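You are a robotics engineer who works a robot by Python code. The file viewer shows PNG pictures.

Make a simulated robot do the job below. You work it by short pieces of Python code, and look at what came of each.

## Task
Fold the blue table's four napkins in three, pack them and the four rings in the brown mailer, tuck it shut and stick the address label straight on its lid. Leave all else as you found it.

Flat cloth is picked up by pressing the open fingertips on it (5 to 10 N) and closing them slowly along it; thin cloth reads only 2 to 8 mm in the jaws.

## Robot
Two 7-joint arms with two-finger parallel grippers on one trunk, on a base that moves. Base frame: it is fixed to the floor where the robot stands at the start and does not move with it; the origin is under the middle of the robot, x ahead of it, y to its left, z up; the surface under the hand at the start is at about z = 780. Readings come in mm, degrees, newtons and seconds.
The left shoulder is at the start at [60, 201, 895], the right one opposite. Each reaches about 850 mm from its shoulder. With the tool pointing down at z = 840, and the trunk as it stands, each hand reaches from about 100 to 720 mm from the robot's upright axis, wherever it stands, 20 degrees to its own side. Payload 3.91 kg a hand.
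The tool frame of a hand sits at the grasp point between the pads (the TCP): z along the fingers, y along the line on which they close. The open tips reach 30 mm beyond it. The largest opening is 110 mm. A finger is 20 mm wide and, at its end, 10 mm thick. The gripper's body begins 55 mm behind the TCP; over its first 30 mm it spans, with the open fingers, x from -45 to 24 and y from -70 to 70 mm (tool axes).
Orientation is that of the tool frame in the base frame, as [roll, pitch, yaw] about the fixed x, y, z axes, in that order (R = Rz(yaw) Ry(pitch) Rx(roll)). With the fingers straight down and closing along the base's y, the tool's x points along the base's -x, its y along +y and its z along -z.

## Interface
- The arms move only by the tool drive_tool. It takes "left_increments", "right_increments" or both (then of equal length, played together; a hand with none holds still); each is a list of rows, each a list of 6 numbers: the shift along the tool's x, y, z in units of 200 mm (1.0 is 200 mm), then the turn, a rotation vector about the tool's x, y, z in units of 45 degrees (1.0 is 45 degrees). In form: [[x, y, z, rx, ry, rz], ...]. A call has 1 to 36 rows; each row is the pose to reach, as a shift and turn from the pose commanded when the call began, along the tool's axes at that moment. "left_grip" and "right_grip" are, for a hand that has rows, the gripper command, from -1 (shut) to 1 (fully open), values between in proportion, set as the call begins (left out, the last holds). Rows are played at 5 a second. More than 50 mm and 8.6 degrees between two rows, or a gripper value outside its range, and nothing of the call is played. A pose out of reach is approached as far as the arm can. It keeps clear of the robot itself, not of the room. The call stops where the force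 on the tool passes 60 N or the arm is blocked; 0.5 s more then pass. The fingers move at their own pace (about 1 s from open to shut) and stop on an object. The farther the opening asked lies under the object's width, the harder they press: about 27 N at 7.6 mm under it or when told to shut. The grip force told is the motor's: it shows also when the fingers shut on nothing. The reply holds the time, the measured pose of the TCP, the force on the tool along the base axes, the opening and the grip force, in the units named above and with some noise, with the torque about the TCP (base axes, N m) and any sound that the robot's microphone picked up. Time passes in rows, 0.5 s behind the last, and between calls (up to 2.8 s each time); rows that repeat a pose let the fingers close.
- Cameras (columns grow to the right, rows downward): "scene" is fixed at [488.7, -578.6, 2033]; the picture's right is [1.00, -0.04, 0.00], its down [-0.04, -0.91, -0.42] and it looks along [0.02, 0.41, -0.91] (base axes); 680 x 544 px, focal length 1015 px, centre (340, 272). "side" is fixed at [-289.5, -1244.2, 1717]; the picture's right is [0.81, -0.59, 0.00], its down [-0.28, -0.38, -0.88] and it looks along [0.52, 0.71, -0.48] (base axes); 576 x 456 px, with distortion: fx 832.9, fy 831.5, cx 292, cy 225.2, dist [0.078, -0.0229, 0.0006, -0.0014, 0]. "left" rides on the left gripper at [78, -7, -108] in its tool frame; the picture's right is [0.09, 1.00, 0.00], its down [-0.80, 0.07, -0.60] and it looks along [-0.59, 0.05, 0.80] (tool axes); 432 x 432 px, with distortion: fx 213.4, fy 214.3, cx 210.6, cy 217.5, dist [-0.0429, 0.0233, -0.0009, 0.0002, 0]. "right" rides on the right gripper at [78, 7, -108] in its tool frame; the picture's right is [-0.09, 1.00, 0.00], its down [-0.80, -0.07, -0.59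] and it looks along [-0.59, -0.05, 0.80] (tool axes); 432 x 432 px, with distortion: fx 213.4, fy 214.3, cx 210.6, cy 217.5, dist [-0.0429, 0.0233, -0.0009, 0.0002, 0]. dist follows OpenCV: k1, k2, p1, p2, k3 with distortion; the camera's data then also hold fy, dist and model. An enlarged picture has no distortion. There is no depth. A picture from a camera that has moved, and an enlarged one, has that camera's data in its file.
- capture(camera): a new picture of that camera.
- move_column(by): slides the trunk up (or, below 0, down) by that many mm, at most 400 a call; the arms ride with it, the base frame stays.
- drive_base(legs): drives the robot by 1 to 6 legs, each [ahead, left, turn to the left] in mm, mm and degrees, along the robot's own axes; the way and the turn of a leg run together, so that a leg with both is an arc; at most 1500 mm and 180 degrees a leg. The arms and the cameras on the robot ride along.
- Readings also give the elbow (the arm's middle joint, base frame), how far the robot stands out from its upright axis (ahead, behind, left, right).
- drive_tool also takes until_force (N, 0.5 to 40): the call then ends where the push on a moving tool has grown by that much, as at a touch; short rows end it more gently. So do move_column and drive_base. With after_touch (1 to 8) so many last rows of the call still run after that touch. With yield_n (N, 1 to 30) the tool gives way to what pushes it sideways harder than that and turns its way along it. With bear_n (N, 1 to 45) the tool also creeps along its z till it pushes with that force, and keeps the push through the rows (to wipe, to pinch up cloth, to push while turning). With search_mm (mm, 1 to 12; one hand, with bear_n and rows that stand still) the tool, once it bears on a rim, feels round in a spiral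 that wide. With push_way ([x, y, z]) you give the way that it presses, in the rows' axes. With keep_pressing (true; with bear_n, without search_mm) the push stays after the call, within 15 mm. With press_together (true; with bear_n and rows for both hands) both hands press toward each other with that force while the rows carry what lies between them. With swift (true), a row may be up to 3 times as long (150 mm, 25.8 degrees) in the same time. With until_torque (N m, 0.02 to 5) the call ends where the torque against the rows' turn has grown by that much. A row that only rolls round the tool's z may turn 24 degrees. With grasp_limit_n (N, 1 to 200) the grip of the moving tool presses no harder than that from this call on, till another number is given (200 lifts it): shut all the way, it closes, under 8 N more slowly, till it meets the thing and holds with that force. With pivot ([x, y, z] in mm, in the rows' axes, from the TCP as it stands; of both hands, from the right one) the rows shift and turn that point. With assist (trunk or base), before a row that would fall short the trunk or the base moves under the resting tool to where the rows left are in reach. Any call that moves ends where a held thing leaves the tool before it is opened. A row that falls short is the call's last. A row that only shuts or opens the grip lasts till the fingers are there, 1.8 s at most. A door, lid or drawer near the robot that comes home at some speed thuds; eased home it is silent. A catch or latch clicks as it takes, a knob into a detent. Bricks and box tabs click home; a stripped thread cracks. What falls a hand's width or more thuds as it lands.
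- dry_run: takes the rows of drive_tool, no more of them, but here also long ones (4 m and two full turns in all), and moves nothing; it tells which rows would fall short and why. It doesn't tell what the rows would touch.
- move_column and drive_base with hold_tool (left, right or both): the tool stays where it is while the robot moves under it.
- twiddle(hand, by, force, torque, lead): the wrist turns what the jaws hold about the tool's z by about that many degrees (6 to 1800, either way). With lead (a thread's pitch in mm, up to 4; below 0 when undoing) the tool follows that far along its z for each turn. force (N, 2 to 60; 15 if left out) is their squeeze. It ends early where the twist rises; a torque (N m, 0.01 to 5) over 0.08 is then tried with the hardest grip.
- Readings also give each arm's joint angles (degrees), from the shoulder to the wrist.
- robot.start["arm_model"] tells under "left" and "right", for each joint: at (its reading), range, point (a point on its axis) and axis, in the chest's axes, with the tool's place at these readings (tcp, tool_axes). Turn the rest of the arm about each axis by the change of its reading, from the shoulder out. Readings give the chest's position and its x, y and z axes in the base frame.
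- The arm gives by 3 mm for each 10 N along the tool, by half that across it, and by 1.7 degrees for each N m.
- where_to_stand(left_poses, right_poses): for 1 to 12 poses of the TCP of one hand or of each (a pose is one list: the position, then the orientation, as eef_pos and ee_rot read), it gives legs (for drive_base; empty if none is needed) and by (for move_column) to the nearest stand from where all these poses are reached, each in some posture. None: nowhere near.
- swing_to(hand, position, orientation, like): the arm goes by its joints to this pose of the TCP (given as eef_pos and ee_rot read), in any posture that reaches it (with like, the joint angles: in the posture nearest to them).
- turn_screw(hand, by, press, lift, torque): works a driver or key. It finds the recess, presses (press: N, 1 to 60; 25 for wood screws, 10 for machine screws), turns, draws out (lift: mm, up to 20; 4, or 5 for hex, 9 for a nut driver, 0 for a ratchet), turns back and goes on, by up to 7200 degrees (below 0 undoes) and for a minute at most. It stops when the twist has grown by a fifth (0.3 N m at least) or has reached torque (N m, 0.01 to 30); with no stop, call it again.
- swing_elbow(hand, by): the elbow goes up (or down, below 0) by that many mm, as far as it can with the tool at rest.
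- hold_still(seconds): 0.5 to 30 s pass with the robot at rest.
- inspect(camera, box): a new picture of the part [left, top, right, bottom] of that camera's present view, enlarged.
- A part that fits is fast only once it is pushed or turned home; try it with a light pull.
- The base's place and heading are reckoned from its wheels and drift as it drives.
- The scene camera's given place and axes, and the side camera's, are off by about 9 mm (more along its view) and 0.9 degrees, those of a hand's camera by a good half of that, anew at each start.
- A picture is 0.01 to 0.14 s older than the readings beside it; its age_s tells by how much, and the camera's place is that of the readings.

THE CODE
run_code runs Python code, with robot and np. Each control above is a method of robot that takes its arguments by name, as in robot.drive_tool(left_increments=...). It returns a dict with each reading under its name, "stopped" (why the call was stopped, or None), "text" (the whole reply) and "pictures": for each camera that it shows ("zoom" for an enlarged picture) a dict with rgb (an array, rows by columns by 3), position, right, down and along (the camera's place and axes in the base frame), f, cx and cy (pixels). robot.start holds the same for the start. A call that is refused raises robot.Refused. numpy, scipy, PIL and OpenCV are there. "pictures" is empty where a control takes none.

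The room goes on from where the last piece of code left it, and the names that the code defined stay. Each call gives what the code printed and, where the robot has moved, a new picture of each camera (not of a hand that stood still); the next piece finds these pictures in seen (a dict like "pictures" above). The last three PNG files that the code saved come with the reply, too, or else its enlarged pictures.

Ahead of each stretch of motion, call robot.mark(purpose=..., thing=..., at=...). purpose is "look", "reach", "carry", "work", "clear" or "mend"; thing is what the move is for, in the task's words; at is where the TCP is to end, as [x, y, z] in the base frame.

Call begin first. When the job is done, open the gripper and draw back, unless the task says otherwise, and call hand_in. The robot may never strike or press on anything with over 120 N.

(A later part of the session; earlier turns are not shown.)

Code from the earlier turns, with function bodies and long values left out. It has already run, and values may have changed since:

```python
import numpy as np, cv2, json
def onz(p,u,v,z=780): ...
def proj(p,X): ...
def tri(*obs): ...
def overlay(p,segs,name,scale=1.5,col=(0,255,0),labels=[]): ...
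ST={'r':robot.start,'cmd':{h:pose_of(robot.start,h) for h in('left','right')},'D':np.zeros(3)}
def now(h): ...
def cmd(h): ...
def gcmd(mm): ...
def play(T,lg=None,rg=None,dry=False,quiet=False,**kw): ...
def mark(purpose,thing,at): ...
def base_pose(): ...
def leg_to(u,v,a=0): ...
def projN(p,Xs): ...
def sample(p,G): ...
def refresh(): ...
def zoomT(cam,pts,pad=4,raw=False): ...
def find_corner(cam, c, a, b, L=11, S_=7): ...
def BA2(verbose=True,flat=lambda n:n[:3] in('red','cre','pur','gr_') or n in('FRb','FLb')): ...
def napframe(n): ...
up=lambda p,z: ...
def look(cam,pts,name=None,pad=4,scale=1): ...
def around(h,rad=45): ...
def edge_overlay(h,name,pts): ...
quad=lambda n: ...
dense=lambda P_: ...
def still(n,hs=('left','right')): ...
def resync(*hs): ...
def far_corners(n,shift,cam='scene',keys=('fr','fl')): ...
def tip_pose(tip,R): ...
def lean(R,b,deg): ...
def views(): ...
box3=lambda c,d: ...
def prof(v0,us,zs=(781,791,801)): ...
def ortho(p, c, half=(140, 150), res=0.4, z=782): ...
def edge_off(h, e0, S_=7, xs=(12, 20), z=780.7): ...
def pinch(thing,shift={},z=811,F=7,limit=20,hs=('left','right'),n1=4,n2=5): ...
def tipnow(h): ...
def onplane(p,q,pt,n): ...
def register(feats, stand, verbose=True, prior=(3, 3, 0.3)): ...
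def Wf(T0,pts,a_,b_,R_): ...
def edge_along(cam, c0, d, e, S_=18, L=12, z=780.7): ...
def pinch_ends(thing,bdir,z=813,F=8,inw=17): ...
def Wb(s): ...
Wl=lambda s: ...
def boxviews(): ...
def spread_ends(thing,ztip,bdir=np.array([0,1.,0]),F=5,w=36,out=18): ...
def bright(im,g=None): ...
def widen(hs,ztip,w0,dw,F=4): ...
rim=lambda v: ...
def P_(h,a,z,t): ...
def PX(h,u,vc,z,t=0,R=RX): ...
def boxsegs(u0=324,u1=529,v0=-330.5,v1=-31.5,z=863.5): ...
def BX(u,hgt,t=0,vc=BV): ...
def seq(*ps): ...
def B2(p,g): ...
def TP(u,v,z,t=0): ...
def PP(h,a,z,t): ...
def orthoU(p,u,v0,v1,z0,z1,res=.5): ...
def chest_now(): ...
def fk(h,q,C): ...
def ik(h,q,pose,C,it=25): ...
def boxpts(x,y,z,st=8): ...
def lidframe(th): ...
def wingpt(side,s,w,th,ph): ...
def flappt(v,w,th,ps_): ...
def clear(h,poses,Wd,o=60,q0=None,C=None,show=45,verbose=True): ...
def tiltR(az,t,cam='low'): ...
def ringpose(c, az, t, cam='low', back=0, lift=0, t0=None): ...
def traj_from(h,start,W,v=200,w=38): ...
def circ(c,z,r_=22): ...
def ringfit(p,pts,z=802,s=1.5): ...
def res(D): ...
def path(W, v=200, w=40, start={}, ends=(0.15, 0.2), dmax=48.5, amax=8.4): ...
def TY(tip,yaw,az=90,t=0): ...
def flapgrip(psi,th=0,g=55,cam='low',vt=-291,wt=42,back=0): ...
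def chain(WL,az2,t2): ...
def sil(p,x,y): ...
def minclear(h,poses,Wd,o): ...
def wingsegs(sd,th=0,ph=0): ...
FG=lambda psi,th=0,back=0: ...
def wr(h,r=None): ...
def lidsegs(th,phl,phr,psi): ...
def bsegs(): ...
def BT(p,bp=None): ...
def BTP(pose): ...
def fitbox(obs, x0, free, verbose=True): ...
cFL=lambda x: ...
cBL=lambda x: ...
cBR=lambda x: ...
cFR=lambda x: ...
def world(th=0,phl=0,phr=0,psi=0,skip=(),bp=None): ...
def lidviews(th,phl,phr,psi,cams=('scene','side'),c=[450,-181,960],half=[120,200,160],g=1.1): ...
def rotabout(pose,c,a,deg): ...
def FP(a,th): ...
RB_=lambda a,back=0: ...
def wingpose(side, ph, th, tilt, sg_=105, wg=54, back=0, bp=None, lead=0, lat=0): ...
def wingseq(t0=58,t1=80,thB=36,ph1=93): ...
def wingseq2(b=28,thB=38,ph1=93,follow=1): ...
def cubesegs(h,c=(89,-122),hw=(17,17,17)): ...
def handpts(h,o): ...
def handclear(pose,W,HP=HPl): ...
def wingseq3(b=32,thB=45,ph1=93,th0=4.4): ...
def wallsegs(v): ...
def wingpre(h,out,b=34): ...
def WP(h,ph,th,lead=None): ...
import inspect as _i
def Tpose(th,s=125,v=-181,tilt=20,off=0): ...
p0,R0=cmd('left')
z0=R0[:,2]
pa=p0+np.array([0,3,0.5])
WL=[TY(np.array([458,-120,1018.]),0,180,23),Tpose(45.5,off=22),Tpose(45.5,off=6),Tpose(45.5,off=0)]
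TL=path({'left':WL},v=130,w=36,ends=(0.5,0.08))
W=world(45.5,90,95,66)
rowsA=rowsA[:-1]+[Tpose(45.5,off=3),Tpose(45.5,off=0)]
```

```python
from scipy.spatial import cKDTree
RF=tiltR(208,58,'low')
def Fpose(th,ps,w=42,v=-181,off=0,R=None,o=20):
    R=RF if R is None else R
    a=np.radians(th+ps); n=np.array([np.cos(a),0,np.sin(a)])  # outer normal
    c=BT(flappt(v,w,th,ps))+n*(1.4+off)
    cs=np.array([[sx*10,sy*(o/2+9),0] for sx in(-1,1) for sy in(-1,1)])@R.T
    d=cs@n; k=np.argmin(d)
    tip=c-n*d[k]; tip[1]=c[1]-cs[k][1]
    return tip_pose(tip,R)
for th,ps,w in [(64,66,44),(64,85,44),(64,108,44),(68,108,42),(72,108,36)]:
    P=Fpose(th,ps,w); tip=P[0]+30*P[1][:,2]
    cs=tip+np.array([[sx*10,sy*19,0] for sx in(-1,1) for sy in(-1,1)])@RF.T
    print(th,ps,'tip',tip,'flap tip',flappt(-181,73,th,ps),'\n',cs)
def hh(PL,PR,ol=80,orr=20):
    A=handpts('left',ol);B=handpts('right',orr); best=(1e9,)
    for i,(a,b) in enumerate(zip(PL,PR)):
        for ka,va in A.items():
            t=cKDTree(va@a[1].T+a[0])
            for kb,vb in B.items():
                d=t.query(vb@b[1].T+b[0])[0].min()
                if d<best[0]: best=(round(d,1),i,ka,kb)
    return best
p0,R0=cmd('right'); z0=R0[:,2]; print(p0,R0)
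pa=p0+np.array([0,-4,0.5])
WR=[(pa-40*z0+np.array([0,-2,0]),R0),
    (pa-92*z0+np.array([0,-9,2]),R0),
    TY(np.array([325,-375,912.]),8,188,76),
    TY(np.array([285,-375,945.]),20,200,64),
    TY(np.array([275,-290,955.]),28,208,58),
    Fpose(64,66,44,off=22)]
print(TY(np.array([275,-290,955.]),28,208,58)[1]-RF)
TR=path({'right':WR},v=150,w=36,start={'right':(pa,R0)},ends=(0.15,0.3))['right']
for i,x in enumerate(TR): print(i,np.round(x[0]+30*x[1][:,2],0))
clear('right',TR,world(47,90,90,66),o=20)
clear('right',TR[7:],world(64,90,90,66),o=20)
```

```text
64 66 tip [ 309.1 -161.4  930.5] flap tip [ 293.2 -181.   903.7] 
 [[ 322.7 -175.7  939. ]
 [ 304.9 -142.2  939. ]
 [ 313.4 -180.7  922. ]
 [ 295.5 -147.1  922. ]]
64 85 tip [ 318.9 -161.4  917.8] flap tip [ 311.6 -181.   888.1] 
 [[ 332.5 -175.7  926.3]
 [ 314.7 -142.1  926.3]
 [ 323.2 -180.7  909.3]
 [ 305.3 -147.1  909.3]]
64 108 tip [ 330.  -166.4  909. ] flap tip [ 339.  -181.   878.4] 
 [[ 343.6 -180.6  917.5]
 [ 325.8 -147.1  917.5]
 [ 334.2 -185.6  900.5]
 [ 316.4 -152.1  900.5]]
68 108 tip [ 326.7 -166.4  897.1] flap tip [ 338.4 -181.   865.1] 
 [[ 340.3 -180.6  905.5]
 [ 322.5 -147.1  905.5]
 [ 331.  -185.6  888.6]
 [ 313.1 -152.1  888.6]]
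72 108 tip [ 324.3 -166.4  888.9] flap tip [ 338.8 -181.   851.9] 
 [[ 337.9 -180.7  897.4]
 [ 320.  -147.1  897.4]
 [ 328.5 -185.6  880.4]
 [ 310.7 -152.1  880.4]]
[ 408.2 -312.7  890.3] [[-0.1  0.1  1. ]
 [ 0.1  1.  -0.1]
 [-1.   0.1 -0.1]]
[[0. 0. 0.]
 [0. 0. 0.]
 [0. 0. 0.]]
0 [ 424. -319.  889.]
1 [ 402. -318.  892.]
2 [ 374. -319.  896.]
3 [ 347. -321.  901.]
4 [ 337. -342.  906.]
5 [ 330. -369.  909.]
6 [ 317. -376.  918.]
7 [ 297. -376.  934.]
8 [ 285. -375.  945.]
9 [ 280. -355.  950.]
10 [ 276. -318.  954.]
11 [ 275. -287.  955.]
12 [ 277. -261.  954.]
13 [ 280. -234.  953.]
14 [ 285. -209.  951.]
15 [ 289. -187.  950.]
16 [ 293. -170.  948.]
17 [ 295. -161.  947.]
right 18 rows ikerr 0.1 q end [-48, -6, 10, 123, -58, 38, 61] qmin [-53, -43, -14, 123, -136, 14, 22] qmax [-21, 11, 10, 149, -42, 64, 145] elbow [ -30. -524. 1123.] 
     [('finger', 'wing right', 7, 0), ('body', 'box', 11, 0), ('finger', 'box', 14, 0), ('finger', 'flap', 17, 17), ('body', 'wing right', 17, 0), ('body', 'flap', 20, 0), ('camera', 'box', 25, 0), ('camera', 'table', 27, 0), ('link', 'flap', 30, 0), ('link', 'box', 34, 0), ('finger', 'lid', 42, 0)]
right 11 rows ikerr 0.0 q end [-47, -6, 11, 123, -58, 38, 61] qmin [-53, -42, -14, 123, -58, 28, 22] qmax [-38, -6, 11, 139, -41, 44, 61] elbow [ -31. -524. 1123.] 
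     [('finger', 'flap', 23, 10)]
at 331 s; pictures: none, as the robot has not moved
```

```python
RF=tiltR(200,56,'low')
def Fpose(th,ps,off=0,wl=58,wu=38.5,vt=-166,R=None,o=20):
    R=RF if R is None else R
    a=np.radians(th+ps); n=np.array([np.cos(a),0,np.sin(a)])
    cs=np.array([[sx*10,sy*(o/2+9),0] for sx in(-1,1) for sy in(-1,1)])@R.T
    k=np.argmin(cs@n)
    w=wu if k<2 else wl
    c=BT(flappt(-181,w,th,ps))+n*(1.4+off)
    tip=c-cs[k]; tip[1]=vt
    return tip_pose(tip,R)
for ps in range(66,112,6):
    P=Fpose(64,ps); print(ps,P[0]+30*P[1][:,2])
P=Fpose(72,108); tip=P[0]+30*P[1][:,2]; print(tip+np.array([[sx*10,sy*19,0] for sx in(-1,1) for sy in(-1,1)])@RF.T)
WR=[(pa-40*z0+np.array([0,-2,0]),R0),
    (pa-92*z0+np.array([0,-9,2]),R0),
    TY(np.array([325,-368,908.]),-8,172,70),
    TY(np.array([285,-375,935.]),0,180,56),
    TY(np.array([268,-290,945.]),12,192,55),
    Fpose(64,66,off=24),Fpose(64,66,off=10)]
TR=path({'right':WR},v=150,w=36,start={'right':(pa,R0)},ends=(0.15,0.2))['right']
TR=[(p0+np.array([0,-1,0]),R0),(pa,R0),(pa,R0)]+TR
N=len(TR)
ths=np.interp(np.arange(N),[0,2,8,10,N-5,N-3,N-1],[46.3,47.3,47.3,49,62.5,64,64])
TLr=[Tpose(t) for t in ths]
q=np.array(ST['r']['right_joint angles'],float) if 'right_joint angles' in ST['r'] else None
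C=chest_now()
for i,x in enumerate(TR):
    out=ik('right',x[0],x[1],q,C) if False else None
    print(i,np.round(x[0]+30*x[1][:,2],0),round(ths[i],1))
Q=clear('right',TR,lambda i:world(ths[i]-1,90,90,66),o=20)
try: print(np.round(np.array(Q)).astype(int))
except Exception as e: print(type(Q))
print(hh(TLr,TR))
play({'left':TLr,'right':TR},dry=True)
```

```text
66 [ 303.1 -166.   922.7]
72 [ 307.1 -166.   918.2]
78 [ 311.6 -166.   914.1]
84 [ 316.3 -166.   910.5]
90 [ 319.8 -166.   908.4]
96 [ 323.4 -166.   906.7]
102 [ 327.2 -166.   905.4]
108 [ 331.2 -166.   904.4]
[[ 337.9 -181.9  886.4]
 [ 324.9 -146.2  886.4]
 [ 327.3 -185.8  869.8]
 [ 314.3 -150.1  869.8]]
0 [ 438. -316.  886.] 46.3
1 [ 438. -319.  887.] 46.8
2 [ 438. -319.  887.] 47.3
3 [ 424. -319.  889.] 47.3
4 [ 402. -318.  892.] 47.3
5 [ 374. -319.  896.] 47.3
6 [ 347. -321.  902.] 47.3
7 [ 335. -344.  905.] 47.3
8 [ 325. -368.  908.] 47.3
9 [ 308. -374.  919.] 48.2
10 [ 290. -375.  932.] 49.0
11 [ 279. -367.  938.] 51.7
12 [ 272. -335.  942.] 54.4
13 [ 268. -297.  945.] 57.1
14 [ 269. -264.  945.] 59.8
15 [ 273. -225.  944.] 62.5
16 [ 279. -190.  943.] 63.2
17 [ 285. -169.  942.] 64.0
18 [ 291. -166.  938.] 64.0
19 [ 297. -166.  930.] 64.0
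right 20 rows ikerr 0.2 q end [-55, -2, 7, 123, -64, 46, 74] qmin [-56, -31, -7, 122, -138, 46, 56] qmax [-35, 13, 8, 147, -55, 64, 146] elbow [ -13. -509. 1130.] 
     [('body', 'wing right', 4, 1), ('finger', 'wing right', 4, 0), ('body', 'box', 8, 0), ('finger', 'flap', 9, 19), ('finger', 'box', 11, 0), ('camera', 'box', 12, 0), ('link', 'box', 20, 0), ('body', 'flap', 23, 3), ('camera', 'table', 24, 0), ('link', 'flap', 30, 2), ('finger', 'lid', 35, 2)]
[-55  -2   7 123 -64  46  74]
(np.float64(22.8), 19, 'camera', 'body')
20 rows: every row is in reach
at 331 s; pictures: scene, side
```

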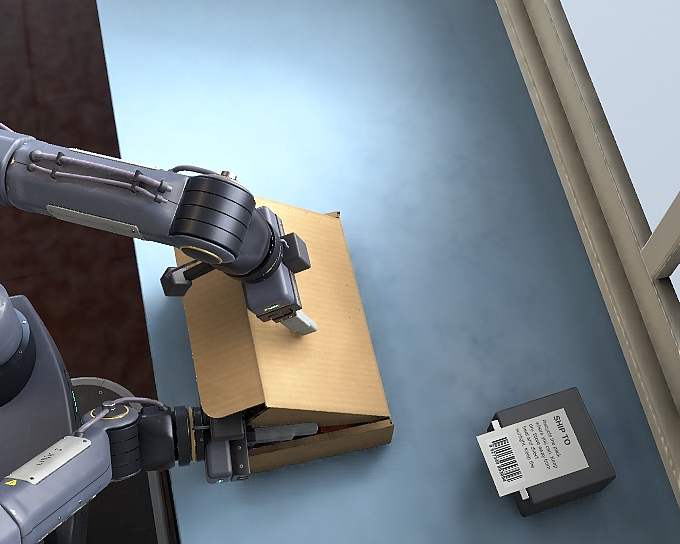

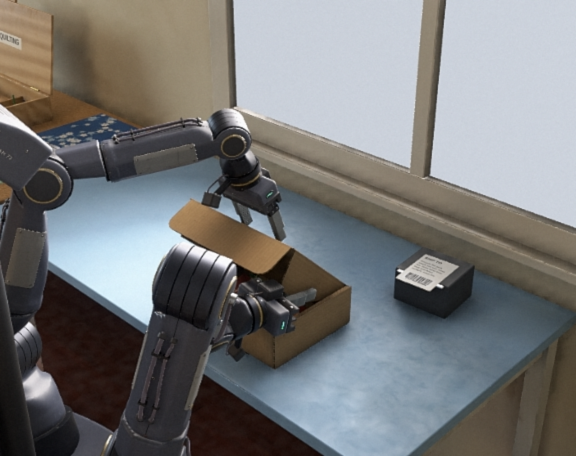

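```python
tiltT=lambda th: float(np.interp(th,[47,64,90],[20,9,0]))
ths=np.interp(np.arange(N),[0,2,8,10,N-5,N-3,N-1],[46.0,47,47.3,49,62,63.7,64])
TLr=[Tpose(t,tilt=tiltT(t)) for t in ths]
print(hh(TLr,TR))
clear('left',TLr,lambda i:world(ths[i],90,90,66),o=80)
mark('work','mailer lid',TR[-1][0])
r=play({'left':TLr,'right':TR},rg=20)
print(wr('left'),wr('right'))
lidviews(64,90,90,66,c=[430,-181,900])
```

```text
(np.float64(56.5), 18, 'camera', 'body')
left 20 rows ikerr 0.2 q end [-49, 35, -21, 62, -10, 87, 30] qmin [-52, 32, -23, 62, -16, 80, 30] qmax [-49, 35, -21, 63, -10, 87, 32] elbow [ 122.  -23. 1126.] 
     [('finger', 'lid', 3, 0), ('body', 'flap', 27, 0), ('body', 'lid', 29, 0), ('finger', 'flap', 34, 0)]
t 335.2 stopped None base [-33.3, -195.4, 9.7] chest z 814.9
  left [ 422.  -181.5  951.2] z-ax [0.16, -0.0, -0.99] F [1.3 0.4 0.6] open 79.8 grip 0.0 elb [ 121.  -23. 1126.] q [-49, 34, -21, 62, -10, 87, 31]
  right [ 273.5 -174.1  946.4] z-ax [0.78, 0.28, -0.56] F [1.6 0.2 0.3] open 19.7 grip 0.1 elb [ -12. -509. 1130.] q [-54, -2, 8, 122, -64, 47, 74]
  > left joints allow a turn about the tool's z of: [220.0, -160.0]
  > right joints allow a turn about the tool's z of: [90.0, -240.0]
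([1.28, 0.39, 0.6], [-0.059, 0.01, -0.01]) ([1.56, 0.24, 0.3], [-0.057, 0.142, 0.02])
at 335 s; pictures: scene, right, left, side, scene.png, side.png
```

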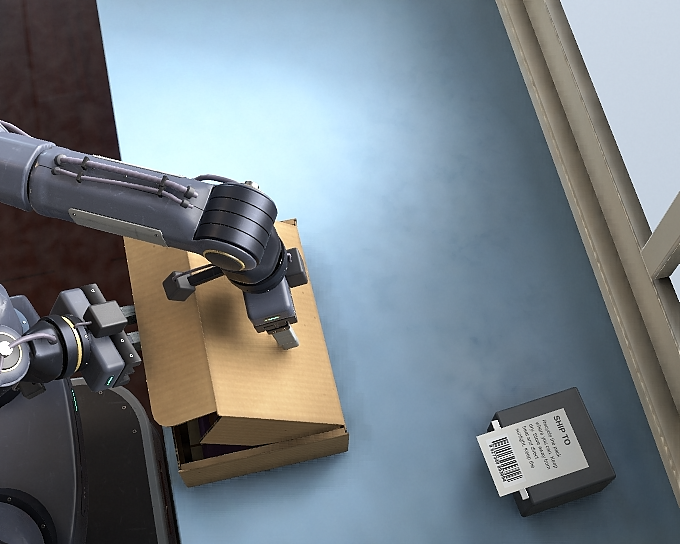

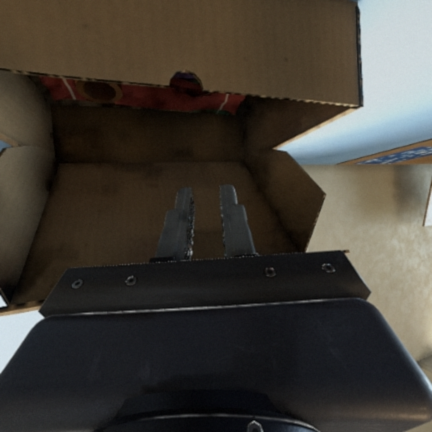

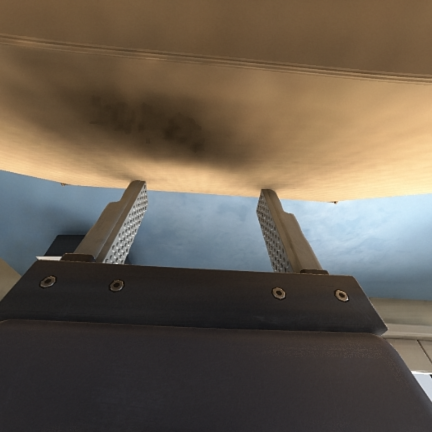

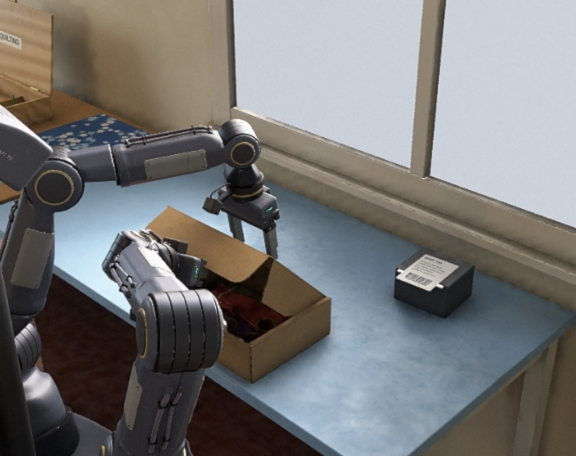

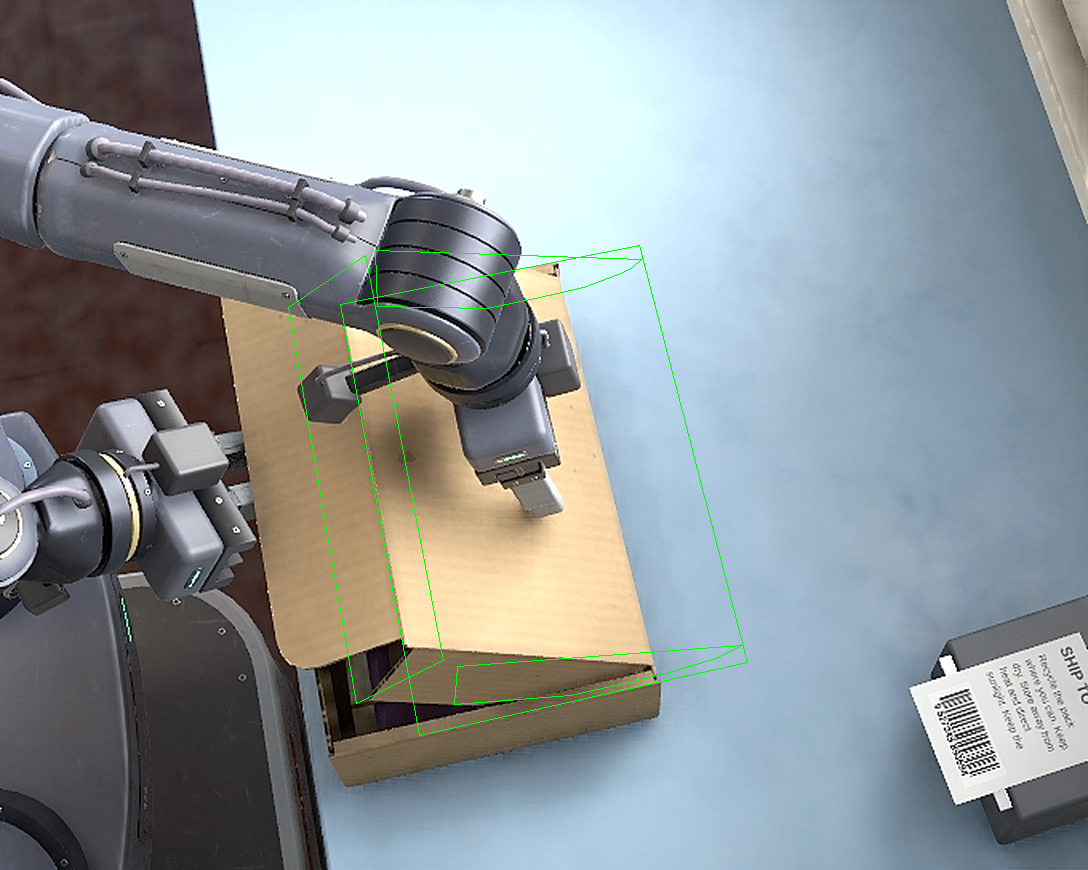

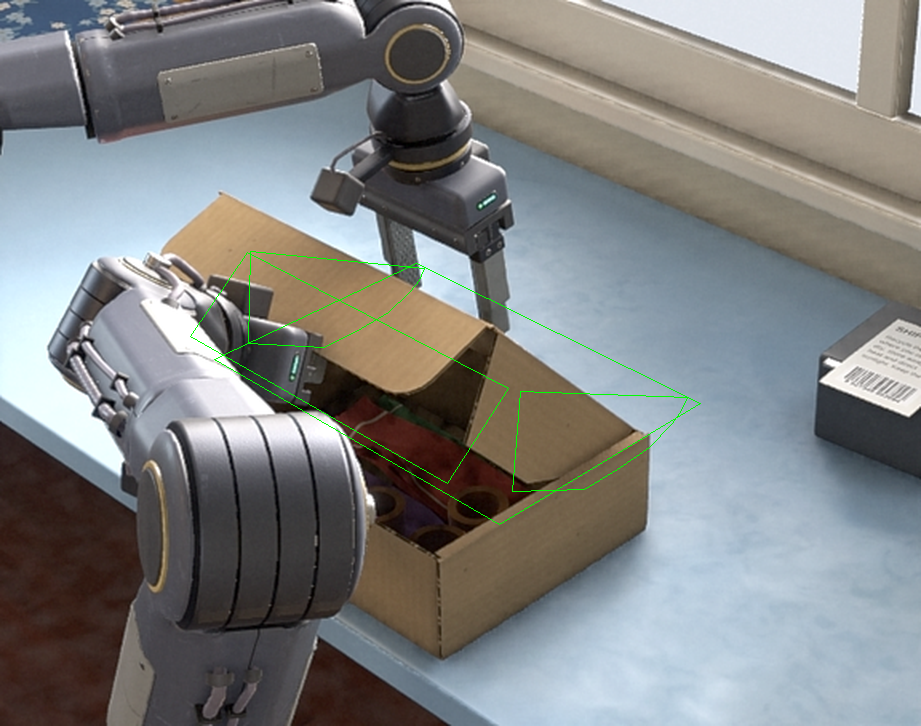

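```python
print(ST['r']['text'])
p=look('scene',[[250,-345,780],[480,-345,780],[250,-290,980],[480,-290,900]],'s1.png')
p=look('side',[[270,-330,850],[480,-330,850],[320,-320,1010],[480,-300,880]],'s2.png')
pr=robot.inspect(camera='right',box=[0,0,432,432])['pictures']['zoom']
from PIL import Image
Image.fromarray(np.clip((pr['rgb']/255.)**0.55*255,0,255).astype(np.uint8)).resize((1000,1000),Image.BICUBIC).save('r1.png')
```

```text
time_s: 335.2
left_eef_pos: [448.3, -108.6, 951.2]
left_ee_rot: [-179.9, 9.0, -170.2]
left_contact_force: [1.2, 0.6, 0.6]
left_torque: [-0.06, 0.0, -0.01]
left_opening: 79.8
left_finger_force: 0.0
left_joint angles: [-48.9, 34.5, -20.8, 62.4, -10.1, 87.3, 30.6]
left_elbow: [125.0, -3.0, 1126.0]
right_eef_pos: [300.7, -126.2, 946.4]
right_ee_rot: [-179.8, 55.9, -150.3]
right_contact_force: [1.5, 0.5, 0.3]
right_torque: [-0.08, 0.13, 0.02]
right_opening: 19.7
right_finger_force: 0.1
right_joint angles: [-54.3, -1.8, 8.3, 122.4, -63.9, 46.8, 74.0]
right_elbow: [75.0, -504.0, 1130.0]
left joints allow a turn about the tool's z of: [220.0, -160.0]
right joints allow a turn about the tool's z of: [90.0, -240.0]
trunk travel left (down, up): [-260.0, 330.0]
robot x, y, heading: [-33.3, -195.4, 9.7]
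stands out: [520.0, 290.0, 300.0, 400.0]
chest position: [-31.1, -192.5, 814.9]
chest axes: [[0.9864, 0.1645, -0.0013], [-0.1645, 0.9864, 0.0003], [0.0014, -0.0001, 1.0]]
at 335 s; pictures: s1.png, s2.png, r1.png
```

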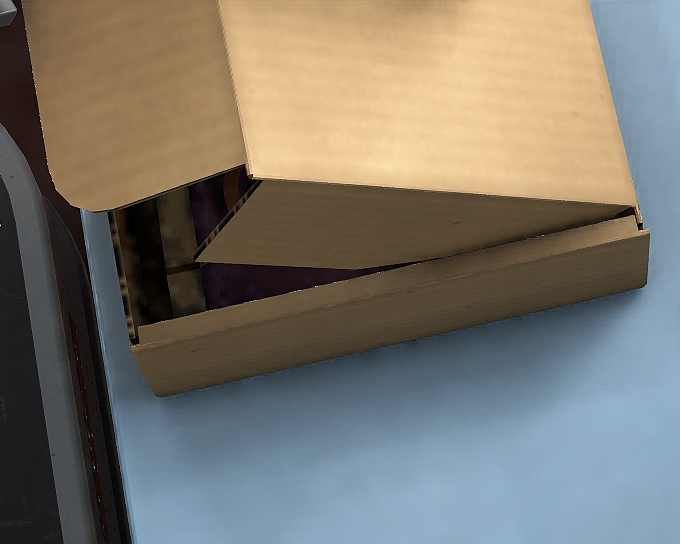

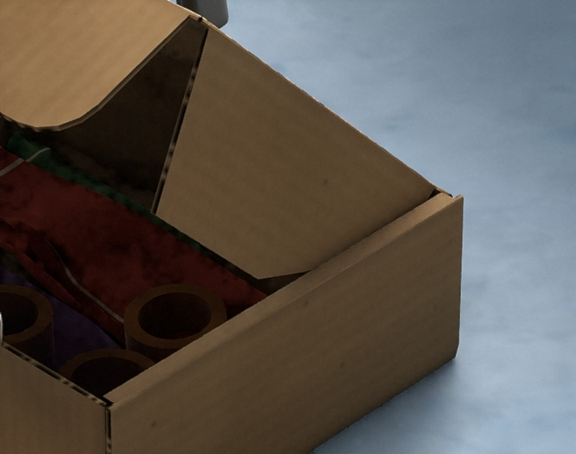

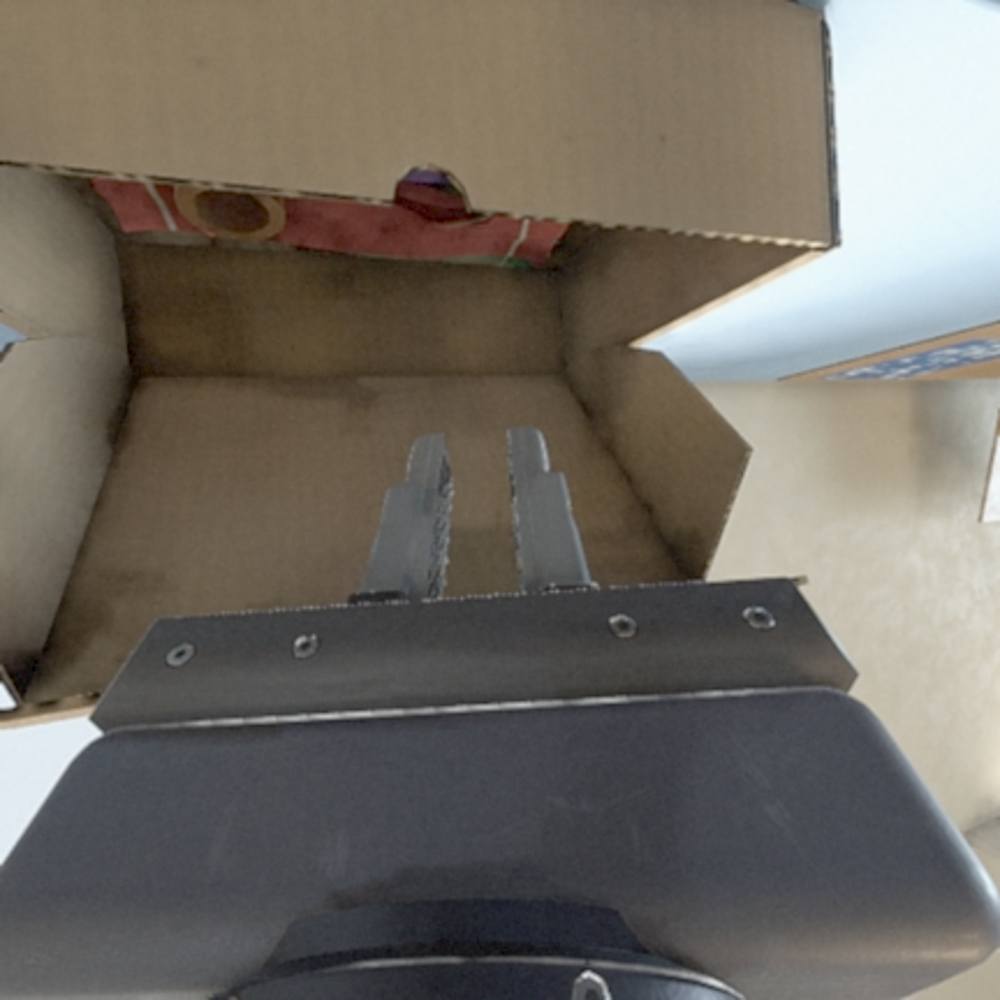

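```python
from scipy.optimize import least_squares
ps1=look('scene',[[250,-345,780],[480,-345,780],[250,-290,980],[480,-290,900]],'s1.png')
ps2=look('side',[[270,-330,850],[480,-330,850],[320,-320,1010],[480,-300,880]],'s2.png')
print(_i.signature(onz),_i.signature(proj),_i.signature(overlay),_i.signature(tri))
print(onz(ps1,[132,346],863.5) if True else '')
print(onz(ps1,[650,230],863.5))
print(onz(ps2,[108,407],863.5),onz(ps2,[463,196],863.5))
W0=world(0,90,90,0,bp=np.zeros(3))
d=W0['wing right'].data
for w in (2,10,20,30,40,50,60,65,70):
    m=d[np.abs((528.3-d[:,0])-w)<2.6]
    if len(m): print(w,(m[:,2]-863.3).min().round(0),(m[:,2]-863.3).max().round(0))
print(W0['flap'].data.min(0),W0['flap'].data.max(0))
print(BT(np.array([324,-330.5,863.5]),np.array([0,0,5.])))
```

```text
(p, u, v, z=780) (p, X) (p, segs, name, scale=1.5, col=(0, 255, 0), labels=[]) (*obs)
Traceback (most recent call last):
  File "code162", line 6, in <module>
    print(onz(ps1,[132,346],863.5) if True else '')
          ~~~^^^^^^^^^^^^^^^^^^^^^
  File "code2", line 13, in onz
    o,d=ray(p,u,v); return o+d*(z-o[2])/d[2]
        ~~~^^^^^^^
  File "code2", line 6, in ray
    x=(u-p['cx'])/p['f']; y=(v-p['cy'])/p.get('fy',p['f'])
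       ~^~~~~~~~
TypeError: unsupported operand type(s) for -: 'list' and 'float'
at 335 s; pictures: s1.png, s2.png
```

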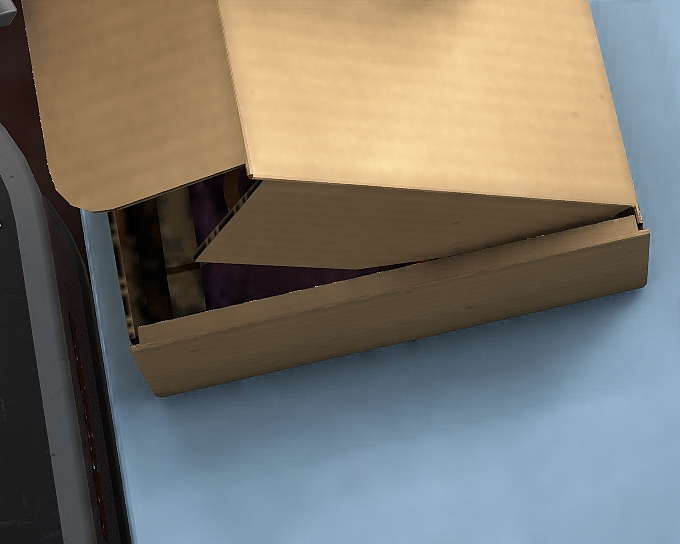

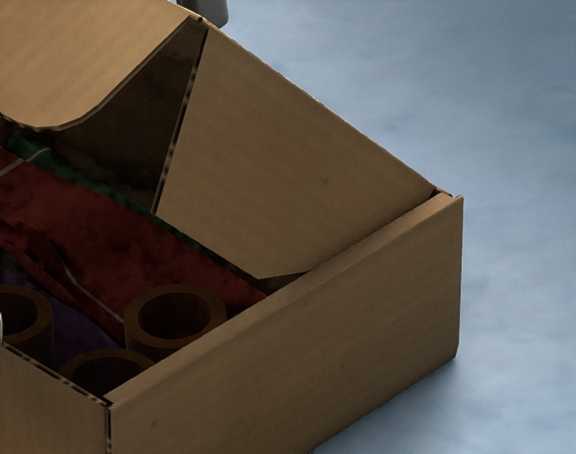

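```python
print(onz(ps1,132,346,863.5),onz(ps1,650,230,863.5))
print(onz(ps2,108,407,863.5),onz(ps2,463,196,863.5))
print('lid corner',tri((ps1,251,178),(ps2,200,20)))
print('wing root',tri((ps1,262,181),(ps2,208,30)))
print('wing front corner',tri((ps1,200,261),(ps2,157,214)))
print('wing mid corner',tri((ps1,357,269),(ps2,259,279)))
print('flap root',tri((ps1,245,166),(ps2,190,17)))
W0=world(0,90,90,0,bp=np.zeros(3))
d=W0['wing right'].data
for w in (2,10,20,30,40,50,60,65,70):
    m=d[np.abs((528.3-d[:,0])-w)<2.6]
    if len(m): print(w,(m[:,2]-863.3).min().round(0),(m[:,2]-863.3).max().round(0))
print(W0['flap'].data.min(0),W0['flap'].data.max(0))
print(BT(np.array([324,-330.5,863.5]),np.array([0,0,5.])))
pl=robot.capture(camera='left')['pictures']['left']; prr=robot.capture(camera='right')['pictures']['right']
print('FL by right cam',onz(pr,838*.432,246*.432,863.5))
```

```text
[ 270.3 -330.8  863.5] [ 475.5 -329.9  863.5]
[ 269.4 -330.7  863.5] [ 474.3 -331.5  863.5]
lid corner (array([ 332.9, -319.8, 1005. ]), [0.4, 0.4])
wing root (array([ 336.4, -320.2,  999.3]), [0.1, 0.1])
wing front corner (array([ 305.6, -323. ,  931.3]), [0.6, 0.6])
wing mid corner (array([ 360.6, -322.9,  873.8]), [0.1, 0.1])
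flap root (array([ 331.7, -315.3, 1005. ]), [0.2, 0.2])
2 1.0 189.0
10 5.0 189.0
20 9.0 185.0
30 17.0 181.0
40 29.0 177.0
50 45.0 173.0
60 61.0 169.0
65 73.0 169.0
70 81.0 165.0
[ 528.3 -315.3 1062.6] [ 528.3  -46.7 1134.6]
[ 337.4 -338.9  863.5]
FL by right cam [284.8  20.9 863.5]
at 335 s; pictures: none, as the robot has not moved
```

```python
BP=np.array([-54.3,0,0.])
p0,R0=cmd('right')
WR=[tip_pose(np.array([268,-177,943.]),RF),tip_pose(np.array([238,-186,964.]),RF),tip_pose(np.array([236,-182,998.]),RF),Fpose(45,66,off=16),Fpose(45,66,off=4)]
TR=path({'right':WR},v=110,w=36,ends=(0.3,0.4))['right']
for i,x in enumerate(TR): print(i,np.round(x[0]+30*x[1][:,2],0))
push=[Fpose(45,ps) for ps in (70,77,84,91,97,102,106)]
for x in push: print(np.round(x[0]+30*x[1][:,2],0))
clear('right',TR,world(45,90,90,66),o=20)
clear('right',push,world(45,90,90,106),o=20)
print(hh([cmd('left')]*len(TR+push),TR+push))
play({'right':TR+push},dry=True)
lidviews(45,90,90,66,c=[380,-181,900])
```

```text
0 [ 291. -168.  933.]
1 [ 281. -172.  937.]
2 [ 269. -177.  942.]
3 [ 251. -182.  952.]
4 [ 238. -186.  966.]
5 [ 236. -184.  990.]
6 [ 242. -178. 1002.]
7 [ 267. -167. 1007.]
8 [ 273. -166. 1006.]
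9 [ 275. -166. 1001.]
10 [ 276. -166.  997.]
[ 279. -166.  989.]
[ 282. -166.  983.]
[ 286. -166.  977.]
[ 291. -166.  972.]
[ 295. -166.  968.]
[ 299. -166.  965.]
[ 301. -166.  963.]
right 11 rows ikerr 0.1 q end [-57, -5, 10, 112, -54, 57, 63] qmin [-60, -11, 8, 111, -63, 47, 62] qmax [-55, -3, 14, 123, -52, 62, 73] elbow [ -22. -523. 1123.] 
     [('finger', 'flap', 6, 10), ('body', 'flap', 20, 0)]
right 7 rows ikerr 0.2 q end [-54, -3, 8, 117, -59, 49, 66] qmin [-57, -5, 8, 114, -59, 49, 64] qmax [-54, -3, 10, 117, -55, 56, 66] elbow [ -16. -512. 1128.] 
     [('finger', 'flap', 1, 6), ('finger', 'lid', 37, 6)]
(np.float64(36.2), 17, 'camera', 'body')
18 rows: every row is in reach
at 335 s; pictures: scene, side, scene.png, side.png
```

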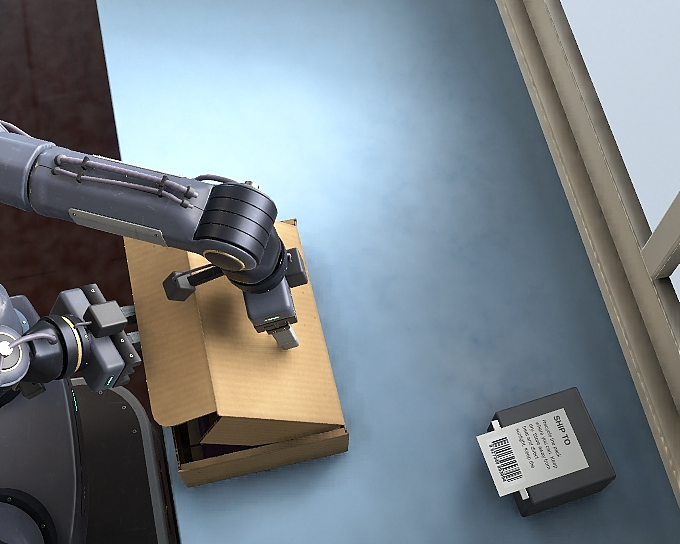

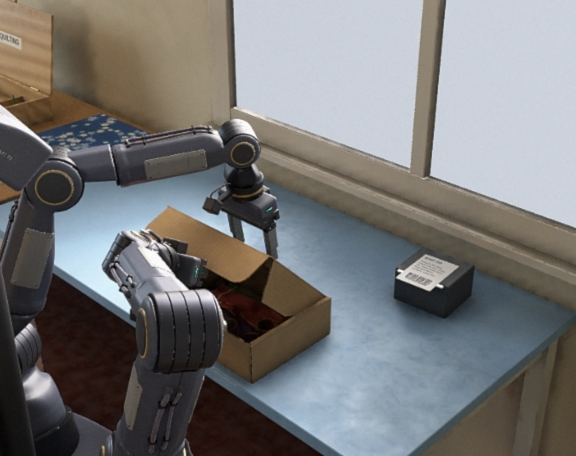

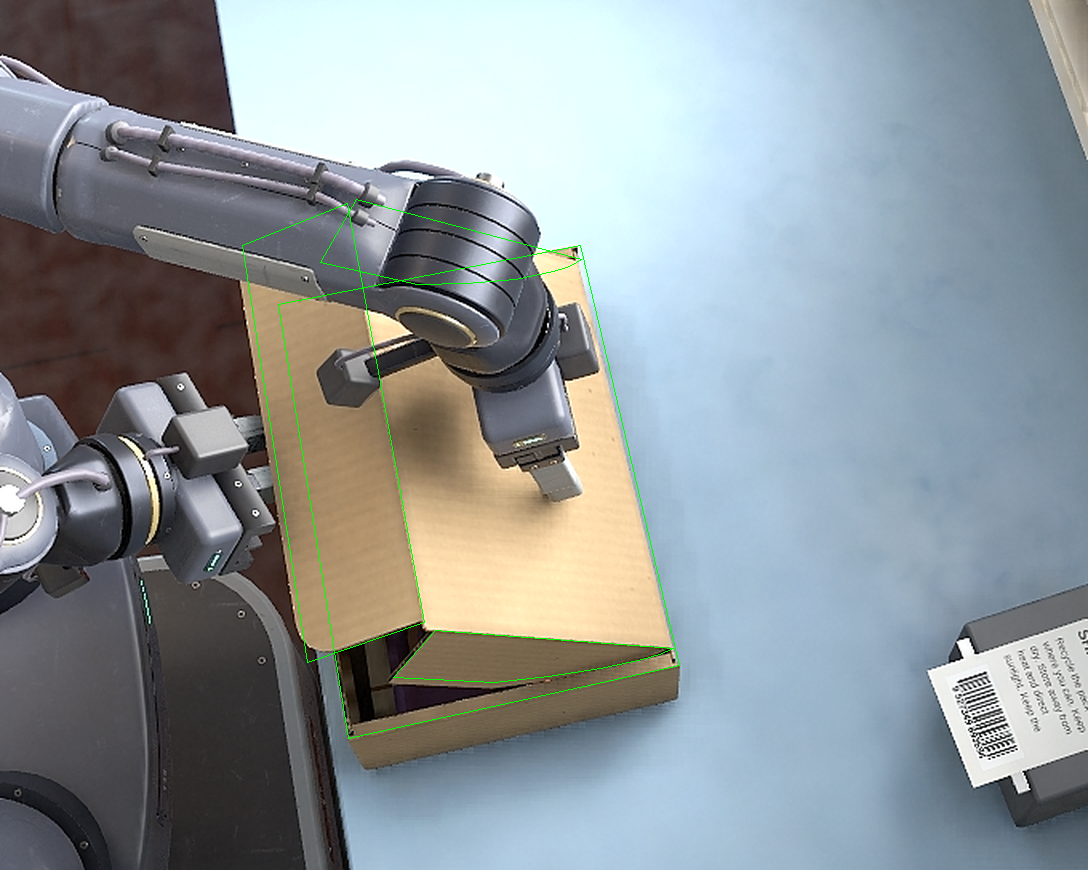

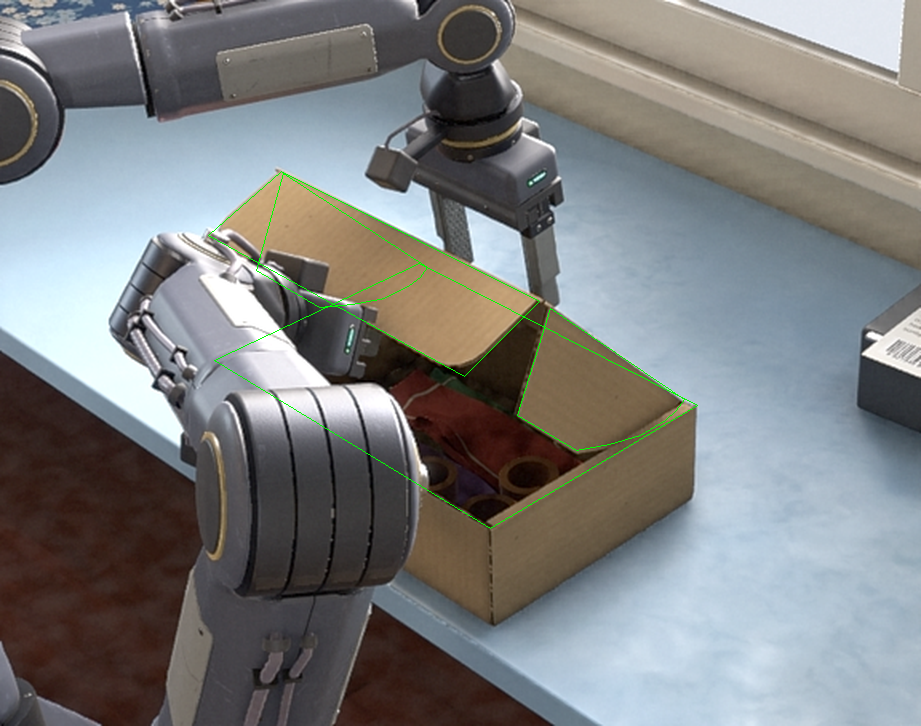

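```python
mark('work','mailer front flap',push[-1][0])
r=play({'right':TR+push})
print(wr('left'),wr('right'))
lidviews(45,90,90,106,c=[380,-181,900])
```

```text
t 339.1 stopped None base [-33.3, -195.4, 9.7] chest z 814.9
  left [ 422.  -181.4  951.4] z-ax [0.16, -0.0, -0.99] F [1.4 0.2 0.7] open 79.8 grip 0.1 elb [ 121.  -23. 1126.] q [-49, 35, -21, 62, -10, 87, 31]
  right [ 277.  -175.   980.8] z-ax [0.78, 0.28, -0.56] F [-1.6  0.4  2.7] open 19.6 grip 0.0 elb [ -16. -513. 1128.] q [-53, -3, 10, 117, -59, 50, 66]
  > right joints allow a turn about the tool's z of: [100.0, -240.0]
([1.45, 0.16, 0.7], [-0.016, 0.023, -0.01]) ([-1.56, 0.37, 2.7], [-0.065, 0.092, 0.03])
at 339 s; pictures: scene, right, side, scene.png, side.png
```

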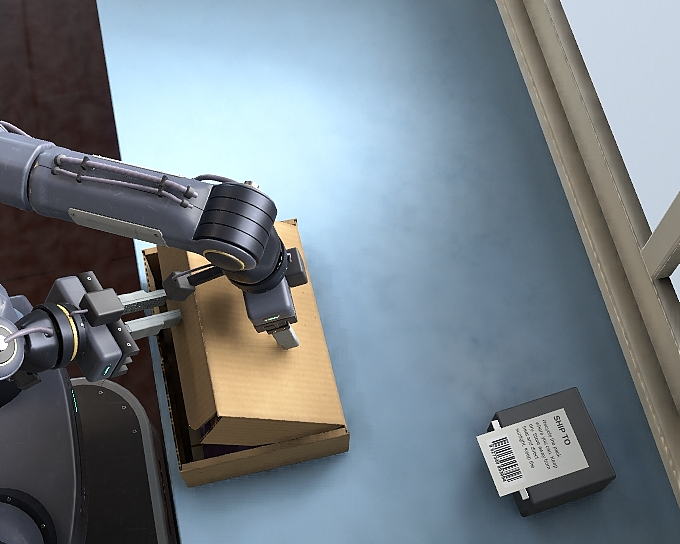

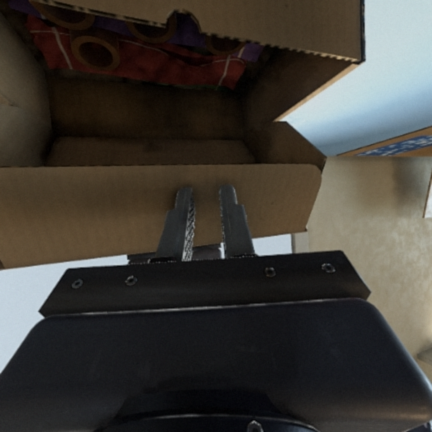

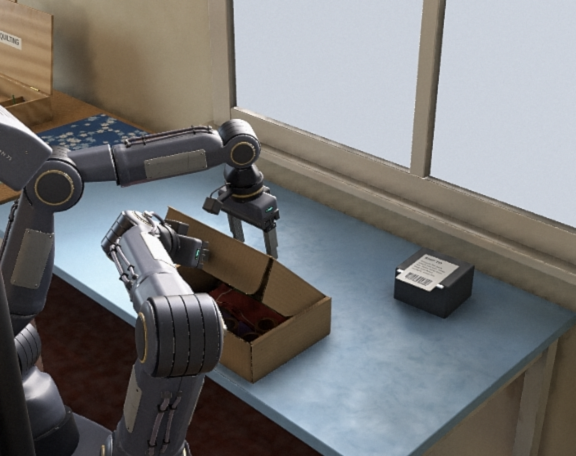

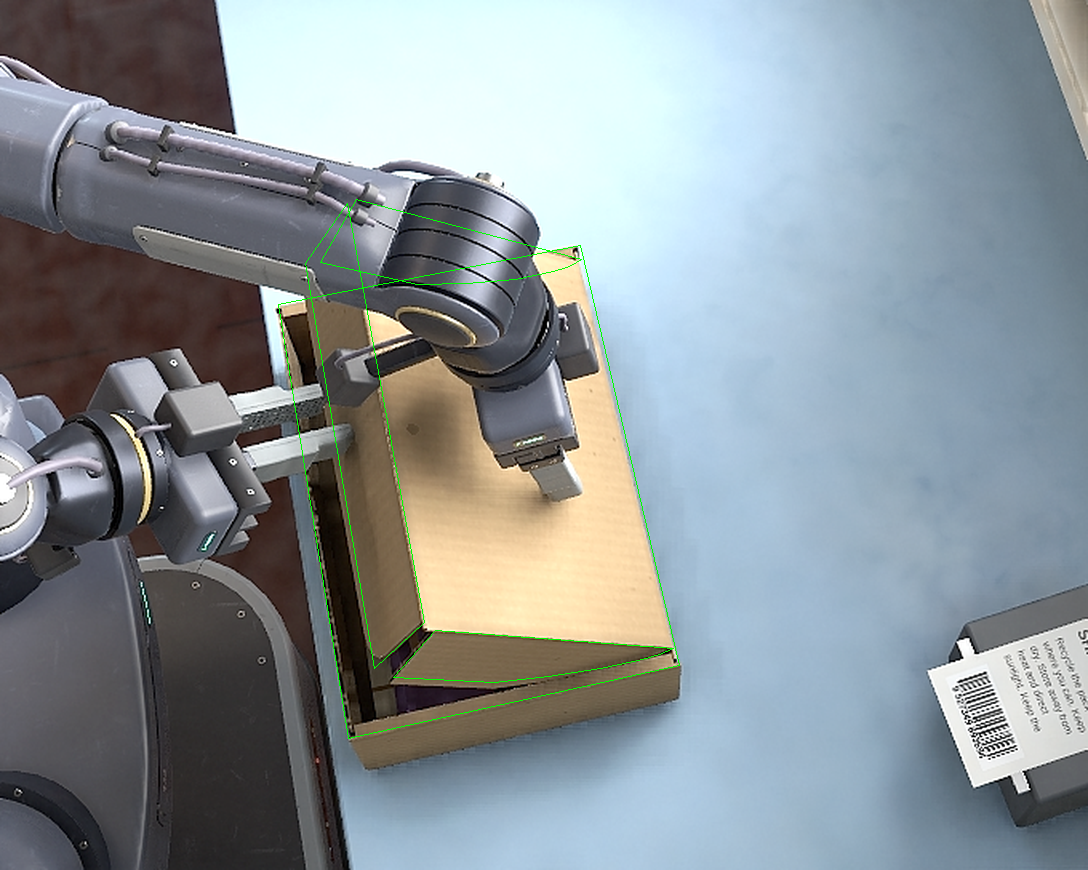

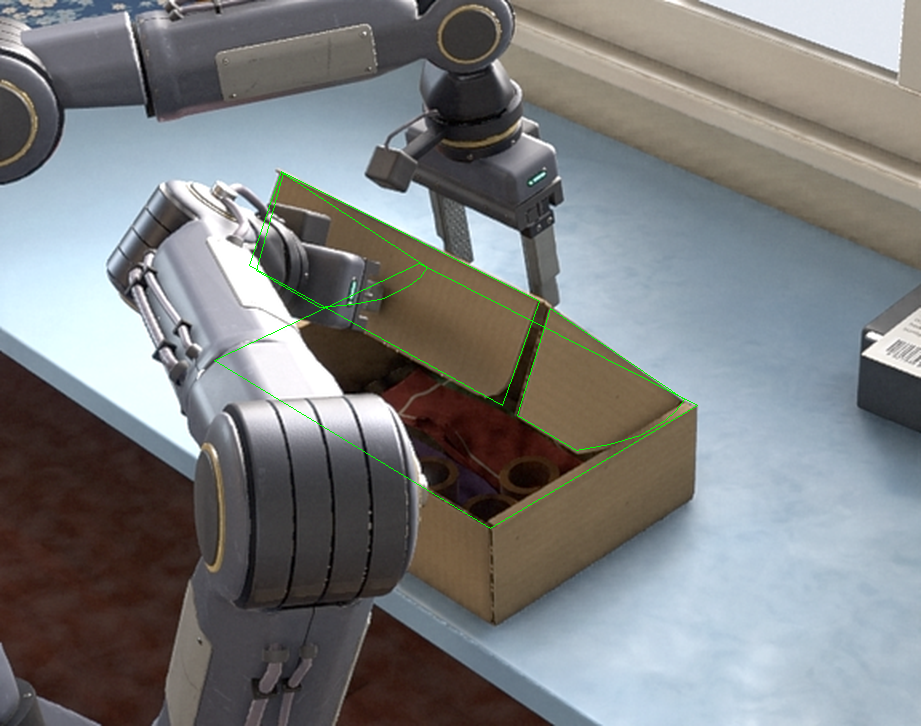

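```python
print(cmd('left')[0], Tpose(45,s=80.5,tilt=9,off=-1.9)[0])
n=10; TLr=[];TRr=[]
for i in range(n):
    t=(i+1)/n; f=3*t*t-2*t**3
    BP=np.array([-54.3+53*f,0,0.])
    TLr.append(Tpose(45,s=80.5+27*f,tilt=9,off=-1.9-1.0*f))
    TRr.append(Fpose(45,106+5*min(1,t*3)))
print(hh(TLr,TRr))
mark('mend','mailer',TRr[-1][0])
r=play({'left':TLr,'right':TRr})
print(wr('left'),wr('right'))
lidviews(45,90,90,110,c=[420,-181,900])
```

```text
[ 422.2 -180.5  950.5] [ 421.9 -181.   951.1]
(np.float64(29.3), 9, 'camera', 'body')
t 341.5 stopped None base [-33.3, -195.4, 9.7] chest z 814.9
  left [ 455.  -181.9  970.5] z-ax [0.16, -0.0, -0.99] F [2.  0.4 1.4] open 79.8 grip 0.1 elb [ 150.  -40. 1110.] q [-45, 40, -20, 49, -9, 94, 27]
  right [ 332.9 -174.7  978.7] z-ax [0.78, 0.28, -0.56] F [-2.3 -0.3  1.9] open 19.7 grip 0.1 elb [   3. -491. 1136.] q [-48, 2, 5, 112, -59, 43, 61]
  > left joints allow a turn about the tool's z of: [210.0, -160.0]
  > right joints allow a turn about the tool's z of: [110.0, -230.0]
([1.99, 0.37, 1.4], [-0.053, -0.011, -0.01]) ([-2.29, -0.32, 1.9], [-0.07, 0.124, 0.0])
at 341 s; pictures: scene, right, left, side, scene.png, side.png
```

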